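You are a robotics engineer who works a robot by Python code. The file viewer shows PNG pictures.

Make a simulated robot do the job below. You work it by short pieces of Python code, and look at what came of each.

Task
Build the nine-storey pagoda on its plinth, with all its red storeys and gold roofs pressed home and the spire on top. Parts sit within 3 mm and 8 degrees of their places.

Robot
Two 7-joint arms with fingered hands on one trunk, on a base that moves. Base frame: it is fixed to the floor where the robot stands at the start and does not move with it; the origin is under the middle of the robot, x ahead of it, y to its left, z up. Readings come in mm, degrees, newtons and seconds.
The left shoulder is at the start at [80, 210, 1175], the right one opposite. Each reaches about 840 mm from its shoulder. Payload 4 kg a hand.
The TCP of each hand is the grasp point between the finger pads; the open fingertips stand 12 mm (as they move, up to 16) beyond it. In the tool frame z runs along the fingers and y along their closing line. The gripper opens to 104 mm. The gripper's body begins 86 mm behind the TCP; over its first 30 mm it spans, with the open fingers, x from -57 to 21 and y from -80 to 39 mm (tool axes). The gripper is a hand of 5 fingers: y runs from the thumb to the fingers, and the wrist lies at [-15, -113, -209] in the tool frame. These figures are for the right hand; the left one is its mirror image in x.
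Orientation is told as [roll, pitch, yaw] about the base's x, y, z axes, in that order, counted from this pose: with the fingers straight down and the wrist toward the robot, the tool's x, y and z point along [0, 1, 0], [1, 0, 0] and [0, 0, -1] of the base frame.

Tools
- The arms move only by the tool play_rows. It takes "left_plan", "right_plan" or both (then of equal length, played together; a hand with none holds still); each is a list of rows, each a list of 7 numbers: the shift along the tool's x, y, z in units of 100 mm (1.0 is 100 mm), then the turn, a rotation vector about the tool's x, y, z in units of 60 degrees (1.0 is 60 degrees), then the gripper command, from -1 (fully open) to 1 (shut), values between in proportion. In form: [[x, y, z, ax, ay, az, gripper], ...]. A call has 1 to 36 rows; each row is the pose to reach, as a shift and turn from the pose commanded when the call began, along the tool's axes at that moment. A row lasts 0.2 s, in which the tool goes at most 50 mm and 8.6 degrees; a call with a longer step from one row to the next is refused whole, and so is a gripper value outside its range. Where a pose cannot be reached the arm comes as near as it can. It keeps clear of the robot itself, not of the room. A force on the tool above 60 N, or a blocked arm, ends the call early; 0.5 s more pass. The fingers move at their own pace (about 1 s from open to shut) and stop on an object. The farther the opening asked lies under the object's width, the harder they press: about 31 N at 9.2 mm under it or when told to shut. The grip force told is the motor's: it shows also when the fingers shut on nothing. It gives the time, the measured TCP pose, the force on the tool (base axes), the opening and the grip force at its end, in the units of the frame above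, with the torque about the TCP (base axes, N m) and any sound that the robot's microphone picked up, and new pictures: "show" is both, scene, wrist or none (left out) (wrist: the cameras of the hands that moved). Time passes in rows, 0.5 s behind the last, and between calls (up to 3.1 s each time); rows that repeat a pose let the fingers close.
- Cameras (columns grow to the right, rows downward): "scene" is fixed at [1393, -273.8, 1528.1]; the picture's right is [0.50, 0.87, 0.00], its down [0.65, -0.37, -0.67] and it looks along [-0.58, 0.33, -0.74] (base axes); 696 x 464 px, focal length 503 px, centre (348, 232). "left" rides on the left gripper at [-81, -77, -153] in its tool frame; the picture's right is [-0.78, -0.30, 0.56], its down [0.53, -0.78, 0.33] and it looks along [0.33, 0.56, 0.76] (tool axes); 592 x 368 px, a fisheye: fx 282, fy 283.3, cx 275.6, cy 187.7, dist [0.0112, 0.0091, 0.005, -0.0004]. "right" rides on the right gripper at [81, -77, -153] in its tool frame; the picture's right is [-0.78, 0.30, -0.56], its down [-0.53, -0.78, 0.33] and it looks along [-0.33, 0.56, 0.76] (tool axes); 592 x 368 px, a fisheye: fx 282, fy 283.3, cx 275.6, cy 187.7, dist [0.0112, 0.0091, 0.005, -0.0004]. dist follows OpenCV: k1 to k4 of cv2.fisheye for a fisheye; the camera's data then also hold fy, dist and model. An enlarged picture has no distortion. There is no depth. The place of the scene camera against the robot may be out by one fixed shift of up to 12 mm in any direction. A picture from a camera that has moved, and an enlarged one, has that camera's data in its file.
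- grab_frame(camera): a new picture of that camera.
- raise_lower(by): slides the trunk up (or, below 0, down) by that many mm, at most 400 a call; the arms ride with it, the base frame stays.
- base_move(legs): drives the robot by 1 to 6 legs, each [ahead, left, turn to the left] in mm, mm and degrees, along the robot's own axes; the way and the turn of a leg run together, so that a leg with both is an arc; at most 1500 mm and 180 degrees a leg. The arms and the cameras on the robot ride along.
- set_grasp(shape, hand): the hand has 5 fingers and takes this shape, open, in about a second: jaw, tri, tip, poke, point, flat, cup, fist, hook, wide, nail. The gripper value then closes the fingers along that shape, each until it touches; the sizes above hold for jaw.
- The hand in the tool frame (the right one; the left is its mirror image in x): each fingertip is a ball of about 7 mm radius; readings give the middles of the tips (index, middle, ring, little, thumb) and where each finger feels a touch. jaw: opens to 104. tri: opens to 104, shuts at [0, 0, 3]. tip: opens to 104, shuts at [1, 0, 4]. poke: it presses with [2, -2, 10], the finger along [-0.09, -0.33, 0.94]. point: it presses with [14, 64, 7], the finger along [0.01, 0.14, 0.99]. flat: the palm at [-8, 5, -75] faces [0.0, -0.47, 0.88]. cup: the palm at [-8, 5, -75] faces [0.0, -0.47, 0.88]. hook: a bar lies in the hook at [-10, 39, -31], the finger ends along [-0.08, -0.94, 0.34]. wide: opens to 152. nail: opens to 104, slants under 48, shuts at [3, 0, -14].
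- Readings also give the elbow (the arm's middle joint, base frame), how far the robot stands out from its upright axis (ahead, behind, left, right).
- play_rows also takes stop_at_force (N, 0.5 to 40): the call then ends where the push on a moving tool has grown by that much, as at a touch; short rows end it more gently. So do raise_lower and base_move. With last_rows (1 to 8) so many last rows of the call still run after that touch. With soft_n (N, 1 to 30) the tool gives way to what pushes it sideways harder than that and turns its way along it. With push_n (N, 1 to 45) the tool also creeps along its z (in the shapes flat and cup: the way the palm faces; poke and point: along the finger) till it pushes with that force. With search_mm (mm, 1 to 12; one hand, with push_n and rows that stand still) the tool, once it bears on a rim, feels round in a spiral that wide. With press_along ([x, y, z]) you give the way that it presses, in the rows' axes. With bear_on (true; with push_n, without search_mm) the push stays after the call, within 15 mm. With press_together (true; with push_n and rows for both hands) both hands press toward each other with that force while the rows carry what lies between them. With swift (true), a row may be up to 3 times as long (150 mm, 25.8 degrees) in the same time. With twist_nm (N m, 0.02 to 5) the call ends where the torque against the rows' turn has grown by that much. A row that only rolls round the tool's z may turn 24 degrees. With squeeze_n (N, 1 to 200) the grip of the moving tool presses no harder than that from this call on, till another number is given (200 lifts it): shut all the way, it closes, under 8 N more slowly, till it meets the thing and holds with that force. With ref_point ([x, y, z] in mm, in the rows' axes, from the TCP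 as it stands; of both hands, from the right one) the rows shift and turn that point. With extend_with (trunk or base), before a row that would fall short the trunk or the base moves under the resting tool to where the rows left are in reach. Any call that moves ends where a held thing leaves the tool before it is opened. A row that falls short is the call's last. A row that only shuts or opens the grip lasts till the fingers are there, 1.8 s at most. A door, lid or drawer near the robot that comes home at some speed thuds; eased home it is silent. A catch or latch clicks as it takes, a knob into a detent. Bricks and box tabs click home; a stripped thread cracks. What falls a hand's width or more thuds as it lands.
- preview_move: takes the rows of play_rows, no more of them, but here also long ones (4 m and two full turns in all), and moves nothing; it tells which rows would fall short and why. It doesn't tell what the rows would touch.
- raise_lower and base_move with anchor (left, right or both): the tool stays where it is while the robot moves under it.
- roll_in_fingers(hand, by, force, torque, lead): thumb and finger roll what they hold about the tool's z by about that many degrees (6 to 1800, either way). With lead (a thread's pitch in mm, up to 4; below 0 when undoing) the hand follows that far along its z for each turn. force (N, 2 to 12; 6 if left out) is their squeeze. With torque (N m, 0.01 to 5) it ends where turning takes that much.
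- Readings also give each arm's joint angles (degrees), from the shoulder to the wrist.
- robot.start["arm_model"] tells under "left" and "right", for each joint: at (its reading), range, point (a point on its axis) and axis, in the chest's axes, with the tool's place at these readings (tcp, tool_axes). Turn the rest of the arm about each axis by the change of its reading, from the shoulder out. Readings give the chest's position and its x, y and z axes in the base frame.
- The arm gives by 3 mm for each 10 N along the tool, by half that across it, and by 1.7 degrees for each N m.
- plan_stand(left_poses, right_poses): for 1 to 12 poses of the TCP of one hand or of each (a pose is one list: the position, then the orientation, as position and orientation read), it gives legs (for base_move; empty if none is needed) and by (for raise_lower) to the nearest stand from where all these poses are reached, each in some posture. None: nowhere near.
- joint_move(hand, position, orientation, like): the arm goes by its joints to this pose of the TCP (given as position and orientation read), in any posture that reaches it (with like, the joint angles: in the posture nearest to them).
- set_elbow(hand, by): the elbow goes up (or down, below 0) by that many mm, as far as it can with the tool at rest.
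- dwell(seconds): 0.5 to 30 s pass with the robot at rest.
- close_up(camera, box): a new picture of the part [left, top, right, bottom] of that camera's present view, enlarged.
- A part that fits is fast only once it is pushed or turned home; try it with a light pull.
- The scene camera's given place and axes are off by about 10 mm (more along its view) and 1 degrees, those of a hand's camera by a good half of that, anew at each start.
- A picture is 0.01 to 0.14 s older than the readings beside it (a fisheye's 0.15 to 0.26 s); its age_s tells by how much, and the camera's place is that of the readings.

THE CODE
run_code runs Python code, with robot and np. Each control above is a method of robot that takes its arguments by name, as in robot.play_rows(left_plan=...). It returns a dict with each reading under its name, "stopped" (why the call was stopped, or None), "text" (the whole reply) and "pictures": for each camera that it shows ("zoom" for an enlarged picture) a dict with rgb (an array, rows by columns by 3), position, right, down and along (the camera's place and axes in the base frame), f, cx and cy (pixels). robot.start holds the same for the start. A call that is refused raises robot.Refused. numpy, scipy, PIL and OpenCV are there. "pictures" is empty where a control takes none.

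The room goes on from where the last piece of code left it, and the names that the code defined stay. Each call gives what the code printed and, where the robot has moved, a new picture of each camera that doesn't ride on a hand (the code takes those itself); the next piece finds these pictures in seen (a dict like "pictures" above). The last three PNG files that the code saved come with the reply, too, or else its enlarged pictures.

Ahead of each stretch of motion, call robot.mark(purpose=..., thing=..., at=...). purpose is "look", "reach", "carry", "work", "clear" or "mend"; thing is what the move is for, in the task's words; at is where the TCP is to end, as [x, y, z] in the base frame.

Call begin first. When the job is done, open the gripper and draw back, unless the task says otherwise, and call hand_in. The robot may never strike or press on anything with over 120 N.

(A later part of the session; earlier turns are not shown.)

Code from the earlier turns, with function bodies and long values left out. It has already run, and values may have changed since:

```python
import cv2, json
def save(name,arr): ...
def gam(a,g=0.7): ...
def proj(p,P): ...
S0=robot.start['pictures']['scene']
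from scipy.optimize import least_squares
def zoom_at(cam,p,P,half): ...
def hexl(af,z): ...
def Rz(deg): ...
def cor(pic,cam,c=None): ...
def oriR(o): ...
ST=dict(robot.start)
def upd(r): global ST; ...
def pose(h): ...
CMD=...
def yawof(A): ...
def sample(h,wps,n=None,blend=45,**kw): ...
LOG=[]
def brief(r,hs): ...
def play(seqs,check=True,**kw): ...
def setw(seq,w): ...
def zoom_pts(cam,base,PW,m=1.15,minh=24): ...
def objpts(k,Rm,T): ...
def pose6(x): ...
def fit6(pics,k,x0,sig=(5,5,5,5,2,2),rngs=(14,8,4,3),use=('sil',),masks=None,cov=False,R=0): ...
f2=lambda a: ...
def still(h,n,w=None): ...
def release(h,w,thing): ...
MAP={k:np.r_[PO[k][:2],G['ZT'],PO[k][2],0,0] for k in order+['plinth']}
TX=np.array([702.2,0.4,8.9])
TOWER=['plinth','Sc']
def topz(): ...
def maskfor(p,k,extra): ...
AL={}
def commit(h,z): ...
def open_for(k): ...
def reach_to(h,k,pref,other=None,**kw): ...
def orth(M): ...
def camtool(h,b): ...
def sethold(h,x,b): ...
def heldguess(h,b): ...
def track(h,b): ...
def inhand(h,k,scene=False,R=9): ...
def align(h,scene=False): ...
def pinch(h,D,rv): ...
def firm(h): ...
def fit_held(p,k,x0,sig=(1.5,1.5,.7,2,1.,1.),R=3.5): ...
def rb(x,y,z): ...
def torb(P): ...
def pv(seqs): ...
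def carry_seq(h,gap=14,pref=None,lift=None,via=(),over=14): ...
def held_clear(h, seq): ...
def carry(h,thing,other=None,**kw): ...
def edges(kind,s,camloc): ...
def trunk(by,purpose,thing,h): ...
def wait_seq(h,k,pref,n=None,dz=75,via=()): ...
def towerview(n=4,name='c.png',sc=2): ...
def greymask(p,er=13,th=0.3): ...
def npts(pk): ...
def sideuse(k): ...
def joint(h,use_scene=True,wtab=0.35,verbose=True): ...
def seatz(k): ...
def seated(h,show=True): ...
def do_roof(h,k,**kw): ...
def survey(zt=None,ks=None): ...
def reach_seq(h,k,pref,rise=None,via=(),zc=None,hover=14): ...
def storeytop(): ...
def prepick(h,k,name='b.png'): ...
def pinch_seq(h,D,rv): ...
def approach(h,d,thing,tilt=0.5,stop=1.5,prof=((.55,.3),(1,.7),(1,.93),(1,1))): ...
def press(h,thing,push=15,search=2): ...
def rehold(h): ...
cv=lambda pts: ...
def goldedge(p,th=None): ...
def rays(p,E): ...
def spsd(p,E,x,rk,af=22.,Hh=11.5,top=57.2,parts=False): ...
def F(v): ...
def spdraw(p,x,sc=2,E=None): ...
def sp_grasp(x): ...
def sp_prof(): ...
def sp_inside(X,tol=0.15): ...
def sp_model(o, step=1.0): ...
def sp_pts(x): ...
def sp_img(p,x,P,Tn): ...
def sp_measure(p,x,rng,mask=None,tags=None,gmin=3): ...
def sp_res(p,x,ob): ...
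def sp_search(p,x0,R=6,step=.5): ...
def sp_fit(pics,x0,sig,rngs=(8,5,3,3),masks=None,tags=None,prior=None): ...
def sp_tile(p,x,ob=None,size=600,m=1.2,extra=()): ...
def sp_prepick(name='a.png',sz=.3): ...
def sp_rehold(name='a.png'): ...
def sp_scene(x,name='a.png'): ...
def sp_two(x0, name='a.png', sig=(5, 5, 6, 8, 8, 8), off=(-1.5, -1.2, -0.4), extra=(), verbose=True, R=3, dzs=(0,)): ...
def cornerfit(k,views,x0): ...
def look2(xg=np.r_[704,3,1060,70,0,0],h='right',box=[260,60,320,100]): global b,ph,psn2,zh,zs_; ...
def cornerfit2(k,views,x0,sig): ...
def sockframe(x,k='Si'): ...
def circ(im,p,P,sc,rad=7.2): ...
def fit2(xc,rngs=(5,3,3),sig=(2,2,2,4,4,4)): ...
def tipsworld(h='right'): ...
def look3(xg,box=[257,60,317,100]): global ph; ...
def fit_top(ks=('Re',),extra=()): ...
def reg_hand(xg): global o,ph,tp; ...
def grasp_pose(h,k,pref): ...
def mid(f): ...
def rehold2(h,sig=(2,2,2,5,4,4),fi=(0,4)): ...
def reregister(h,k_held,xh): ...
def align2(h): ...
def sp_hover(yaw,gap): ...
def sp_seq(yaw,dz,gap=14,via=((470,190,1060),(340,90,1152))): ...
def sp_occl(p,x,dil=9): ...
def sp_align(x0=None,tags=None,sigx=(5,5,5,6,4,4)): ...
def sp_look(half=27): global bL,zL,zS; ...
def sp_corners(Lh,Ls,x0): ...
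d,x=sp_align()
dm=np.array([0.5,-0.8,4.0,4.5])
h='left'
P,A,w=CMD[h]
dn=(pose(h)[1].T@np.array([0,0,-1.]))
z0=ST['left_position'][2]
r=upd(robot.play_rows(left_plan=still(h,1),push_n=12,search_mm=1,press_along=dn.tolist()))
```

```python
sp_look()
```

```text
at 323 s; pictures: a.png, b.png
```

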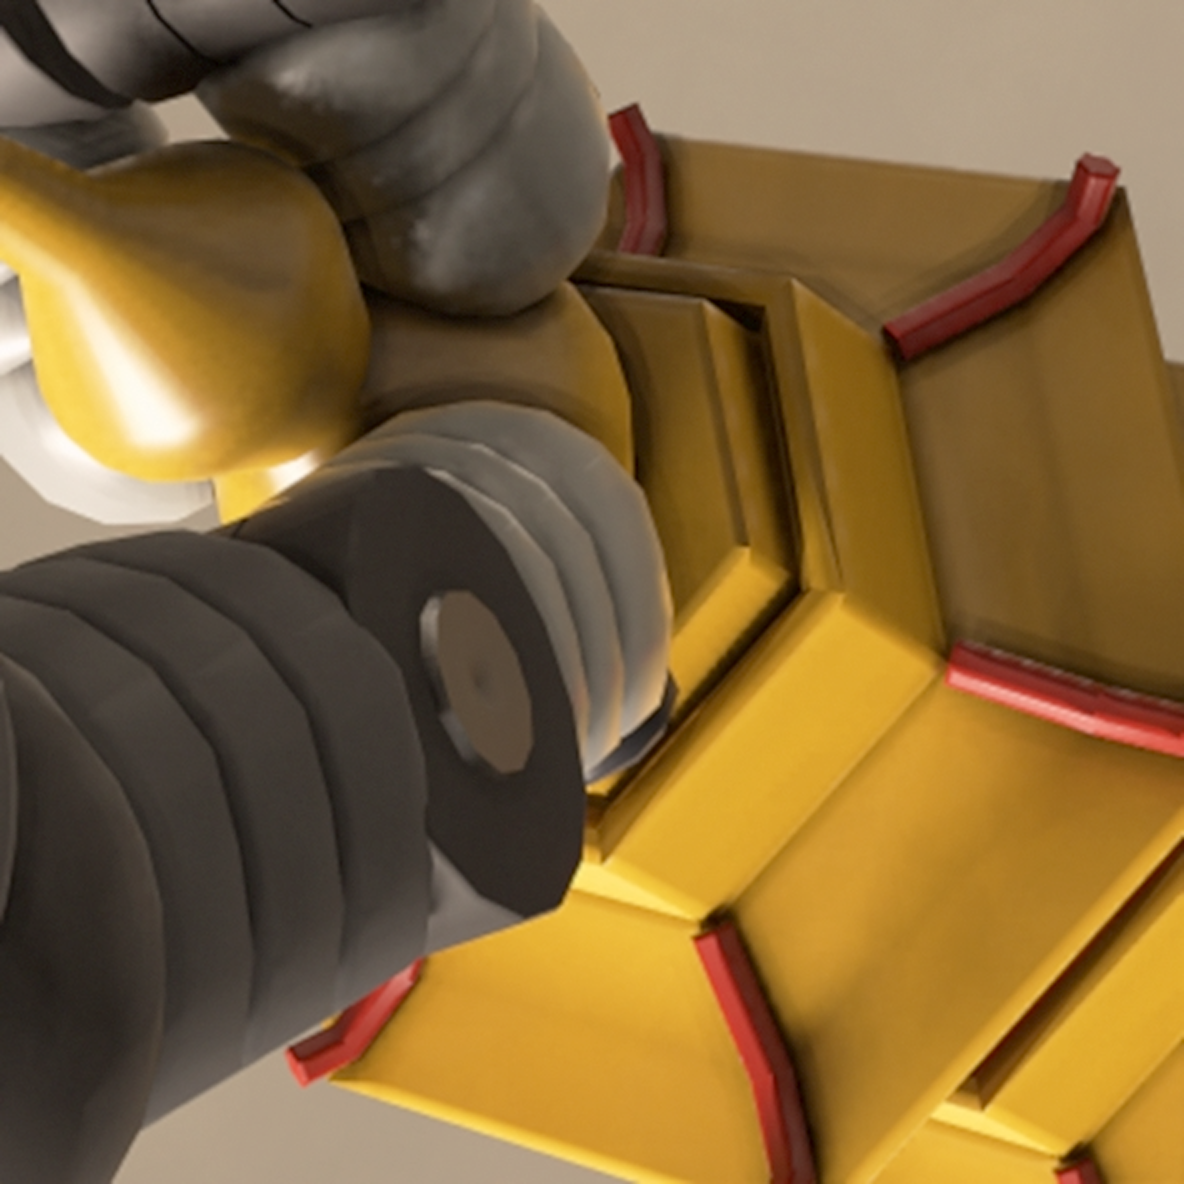

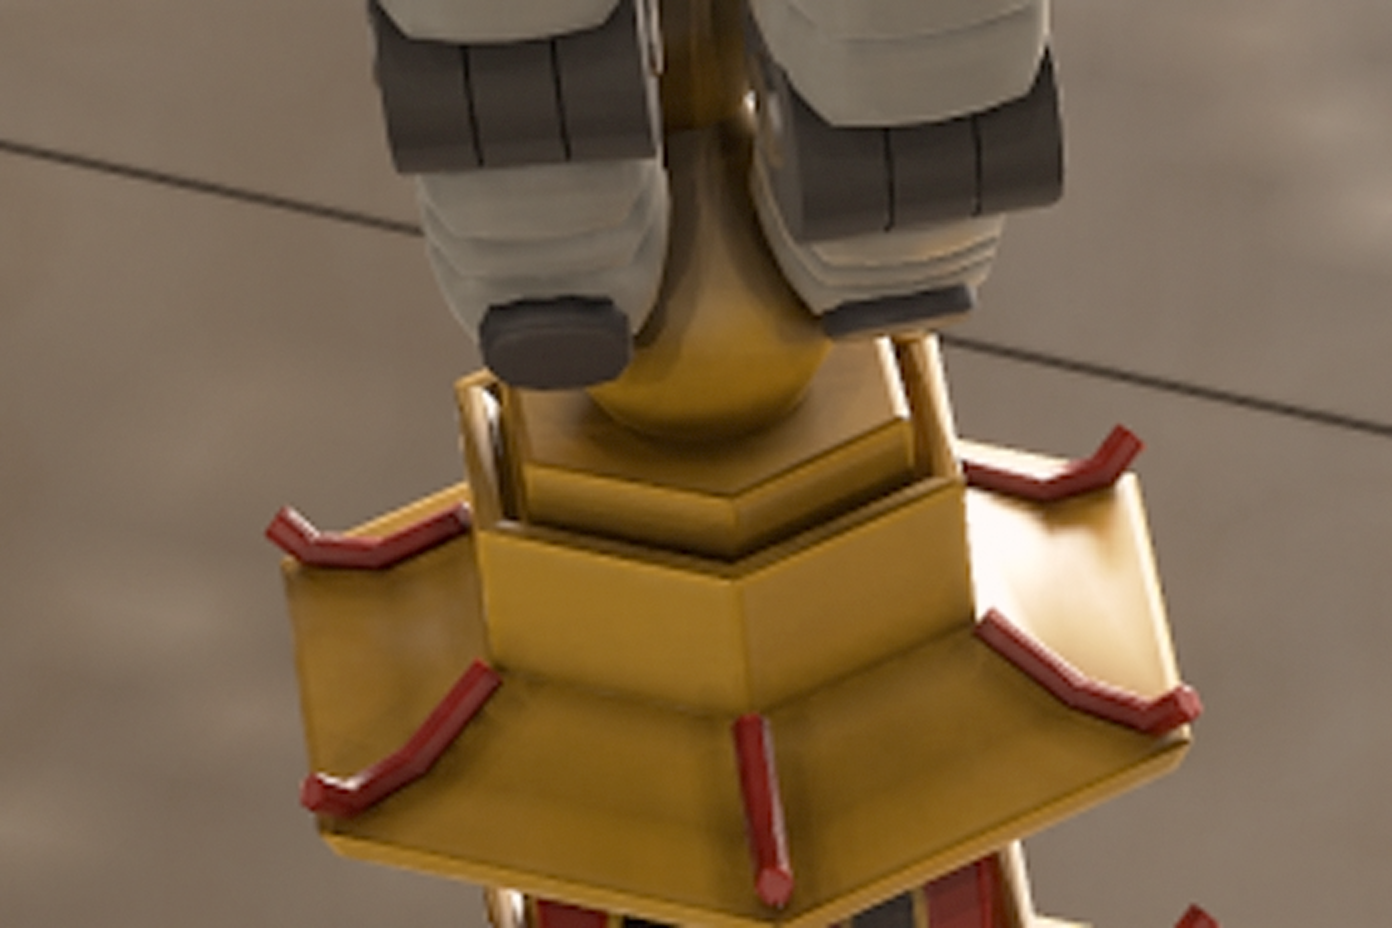

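```python
h='left'; Pc,Ac=camtool(h,bL); CMD[h][0]=(pose(h)[0]+Pc)/2; CMD[h][1]=orth(Ac+pose(h)[1]); print(CMD[h][0])
release(h,52,'spire')
P,A,w=CMD[h]; ex=A[:,0].copy(); ex[2]=0; ex/=np.linalg.norm(ex)
wps=[(P+ex*22+[0,0,32],A,0),(P+ex*95+[0,0,55],A,0),(rb(400,230,1130),oriR([0,0,22]),0)]
seq=setw(sample(h,wps,a_up=13,a_dn=10),52); print(pv({h:seq})); print(np.array([np.r_[torb(p),yawof(a)] for p,a,w in seq]).round(0))
sp=np.array([[*TX[:2],z_] for z_ in (1102,1120,1140)])
for p,a,w_ in seq[:5]: print(((sp-p)@a).round(0).tolist())
```

```text
[ 698.2   -0.6 1114.5]
t 324.3 stopped None []
  left [699.6, -1.5, 1114.4] [0.8, -10.4, -12.2] cmd [ 698.2   -0.6 1114.5] F [-0.3, -0.7, 0.2] T [-0.02, 0.0, 0.02] w 51.7 gf 0.0 tips [[-7.5, 32.8, 3.6], [9.2, 32.9, 3.4], [0.3, -34.4, 2.5]] q [-11.0, -33.3, -21.2, 132.9, 9.2, -58.1, -29.3] elb [272.1, -26.4, 1223.5]
  | left_mean force: [-0.05, -0.18, 1.3]
  | right_mean force: [0.01, -0.11, 0.11]
  | left joints allow a turn about the tool's z of: [80.0, -40.0]
every row is in reach
[[ 250.    4. 1124.  -12.]
 [ 262.   14. 1142.  -12.]
 [ 288.   34. 1157.  -12.]
 [ 317.   64. 1164.  -10.]
 [ 338.   99. 1160.   -4.]
 [ 354.  134. 1152.    3.]
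 [ 371.  168. 1144.   10.]
 [ 384.  195. 1138.   15.]
 [ 393.  215. 1134.   19.]
 [ 398.  226. 1131.   21.]
 [ 400.  230. 1130.   22.]]
[[-5.0, 0.0, 23.0], [-5.0, 3.0, 5.0], [-5.0, 7.0, -15.0]]
[[-22.0, -3.0, 40.0], [-21.0, 0.0, 22.0], [-21.0, 4.0, 2.0]]
[[-55.0, -6.0, 54.0], [-54.0, -2.0, 36.0], [-54.0, 1.0, 17.0]]
[[-95.0, -5.0, 61.0], [-95.0, -2.0, 44.0], [-95.0, 2.0, 24.0]]
[[-135.0, -3.0, 58.0], [-135.0, -1.0, 40.0], [-135.0, 2.0, 21.0]]
at 324 s; pictures: scene
```

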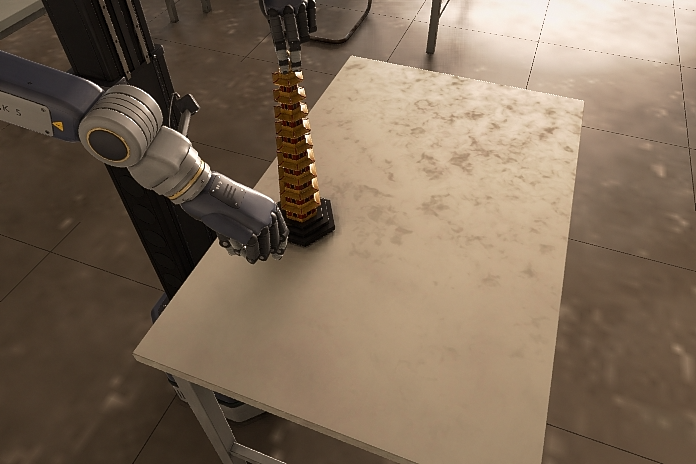

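```python
robot.mark(purpose='clear',thing='spire',at=seq[-1][0].tolist())
r=play({'left':seq})
```

```text
t 327.5 stopped None []
  left [673.1, 275.9, 1128.4] [0.1, 0.2, 21.8] cmd [ 671.9  276.1 1130. ] F [-0.5, -0.7, 0.2] T [-0.02, -0.04, 0.04] w 51.7 gf 0.1 tips [[-7.5, 32.8, 3.6], [9.2, 32.9, 3.4], [0.3, -34.4, 2.5]] q [9.1, 1.4, 7.9, 120.7, 19.8, -90.5, -29.1] elb [428.1, 42.5, 1161.4]
  | left joints allow a turn about the tool's z of: [50.0, -90.0]
at 328 s; pictures: scene
```

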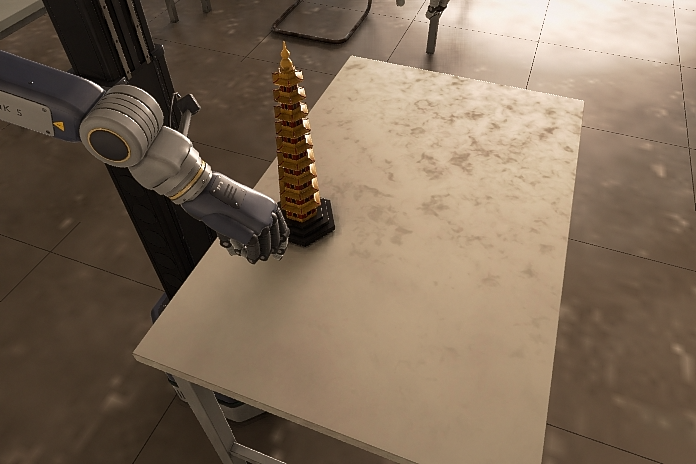

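```python
out=survey()
xg=np.r_[out['Rf'][:2],topz()-7.9,TX[2],0,0]; pz=cor(zoom_at('scene',cor(S0,'scene'),xg[:3]+[0,0,22],24),'scene')
xs,obs,st=sp_fit([pz],xg,(.2,.2,3,3,2,2),tags=('L','Tf','Tb'),masks=[greymask(pz,9)]); print('spire',f2(xs),st,'depth',topz()-xs[2])
save('b.png',sp_tile(pz,xs,obs[0],800,m=1.6,extra=['Rf']))
ims=[]
for box in ([255,35,335,145],[260,135,345,252]):
    z=robot.close_up(camera='scene',box=box)['pictures']['zoom']; im=gam(z['rgb']); ims.append(cv2.resize(im,(int(im.shape[1]*1100/im.shape[0]),1100),interpolation=cv2.INTER_CUBIC))
save('a.png',np.hstack(ims))
```

```text
Ra [702.96, 0.41, 785.5, 8.65] toward cam 0.64 right 0.28 [97] [0.1] 0.55
Rc [702.97, 0.38, 823.9, 8.81] toward cam 0.66 right 0.27 [97] [0.12] 0.58
Rh [703.2, 0.33, 861.7, 8.86] toward cam 0.89 right 0.3 [93] [0.12] 0.6
Rg [703.34, 0.32, 898.59, 10.42] toward cam 1.03 right 0.34 [91] [0.14] 0.65
Rd [703.55, 0.28, 934.67, 10.65] toward cam 1.24 right 0.39 [95] [0.1] 0.65
Ri [703.63, 0.25, 969.94, 9.86] toward cam 1.33 right 0.39 [77] [0.19] 0.8
Rb [703.86, 0.23, 1004.4, 9.95] toward cam 1.55 right 0.46 [75] [0.11] 0.88
Re [703.95, 0.23, 1038.04, 9.75] toward cam 1.63 right 0.49 [73] [0.28] 0.94
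Rf [704.11, 0.23, 1070.87, 9.93] toward cam 1.78 right 0.55 [77] [0.25] 0.89
spire [704.09, 0.14, 1084.26, 11.03, -0.12, -0.04] {'n': [153], 'med': [0.89], 'sd': [0.19, 0.12, 0.35, 1.81, 0.48, 1.14]} depth 6.6924000729422914
at 328 s; pictures: b.png
```

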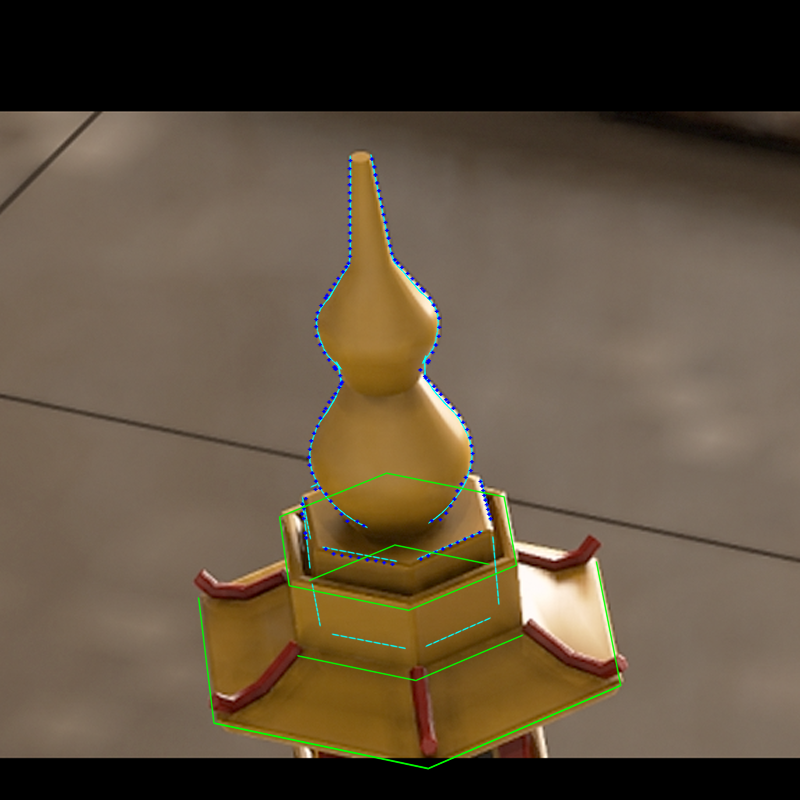

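```python
ims=[]
for box in ([255,35,325,140],[265,135,343,252]):
    z=robot.close_up(camera='scene',box=box)['pictures']['zoom']; im=gam(z['rgb']); ims.append(cv2.resize(im,(int(im.shape[1]*900/im.shape[0]),900),interpolation=cv2.INTER_CUBIC))
save('tower.png',np.hstack(ims))
# roof heights with the axis held at the plinth's centre
zz=[]
for t in [t for t in TOWER if t[0]=='R']:
    ps=cor(zoom_pts('scene',S0,objpts(t,*pose6(MAP[t]))),'scene'); x,_,st=fit6([ps],t,np.r_[702.6,0.45,MAP[t][2]-.5,MAP[t][3:]],sig=(.02,.3,3,3,.02,.02),rngs=(4,3,3),use=('sil','any'),masks=[maskfor(ps,t,[])|greymask(ps,7)]); zz.append(x[2])
print(np.round(zz,1),np.diff(zz).round(2))
pS=cor(zS,'scene'); ax=np.r_[TX[:2],0]
def hz(uv,af):
    Q=hexl(af,0)@Rz(TX[2]).T+ax; Q=Q[np.argmin(np.linalg.norm(Q[:,:2]-pS['position'][:2],axis=1))]
    return least_squares(lambda z:proj(pS,Q+[0,0,z[0]])[0][1]-((uv[1]+.5)/2-.5),[1090.]).x[0]
print('spire foot above collar',hz((735,499),22)-hz((736,577),27.4))
```

```text
[ 785.1  823.5  861.1  897.9  933.8  969.1 1003.4 1037.1 1069.9] [38.4 37.6 36.8 35.9 35.3 34.3 33.7 32.8]
spire foot above collar 3.055931845078703
at 328 s; pictures: none, as the robot has not moved
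```

```python
print([i.shape for i in ims])
from PIL import Image
Image.fromarray(np.ascontiguousarray(np.hstack(ims)).astype(np.uint8)).resize((1080,810)).save('final.png')
import os; print(os.getcwd(),[(f,os.path.getsize(f)) for f in os.listdir('.') if f.endswith('.png')][:20])
```

```text
[(900, 1350, 3), (900, 1350, 3)]
/workdir/runs/start0 [('final.png', 918453), ('a.png', 2887671), ('c.png', 1080538), ('tower.png', 2140198), ('b.png', 507936)]
at 328 s; pictures: final.png
```

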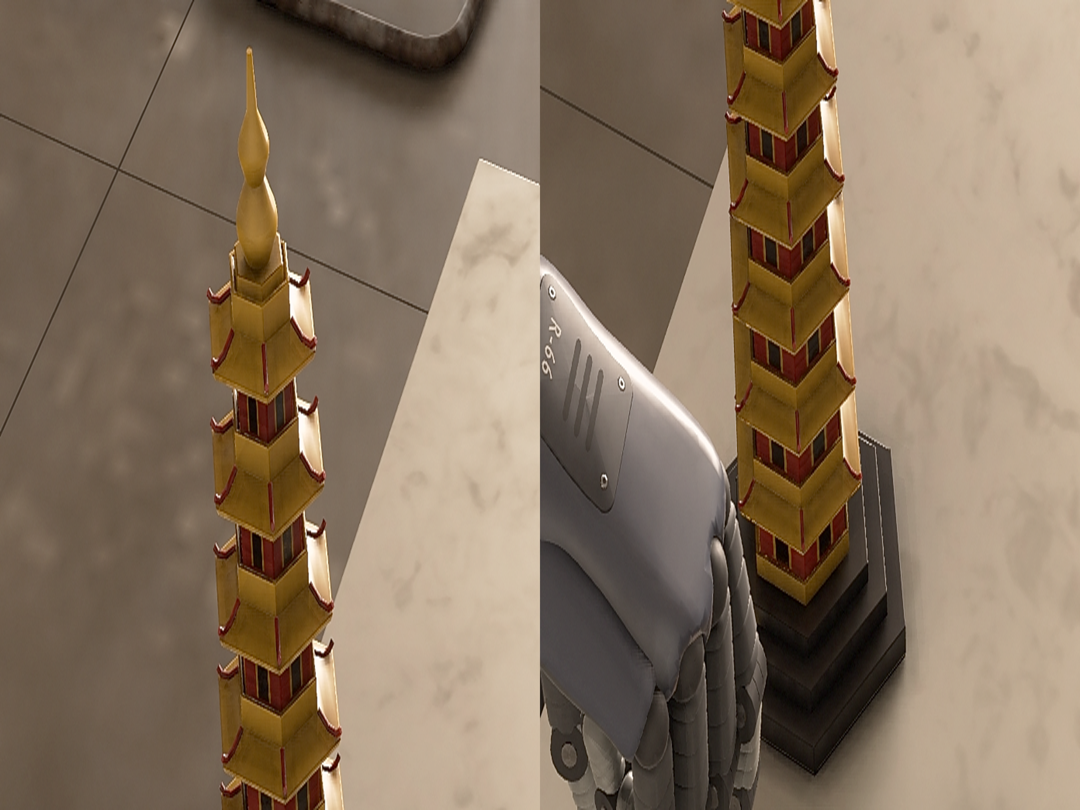

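Request:
hand_in()

```text
Handed in.
```

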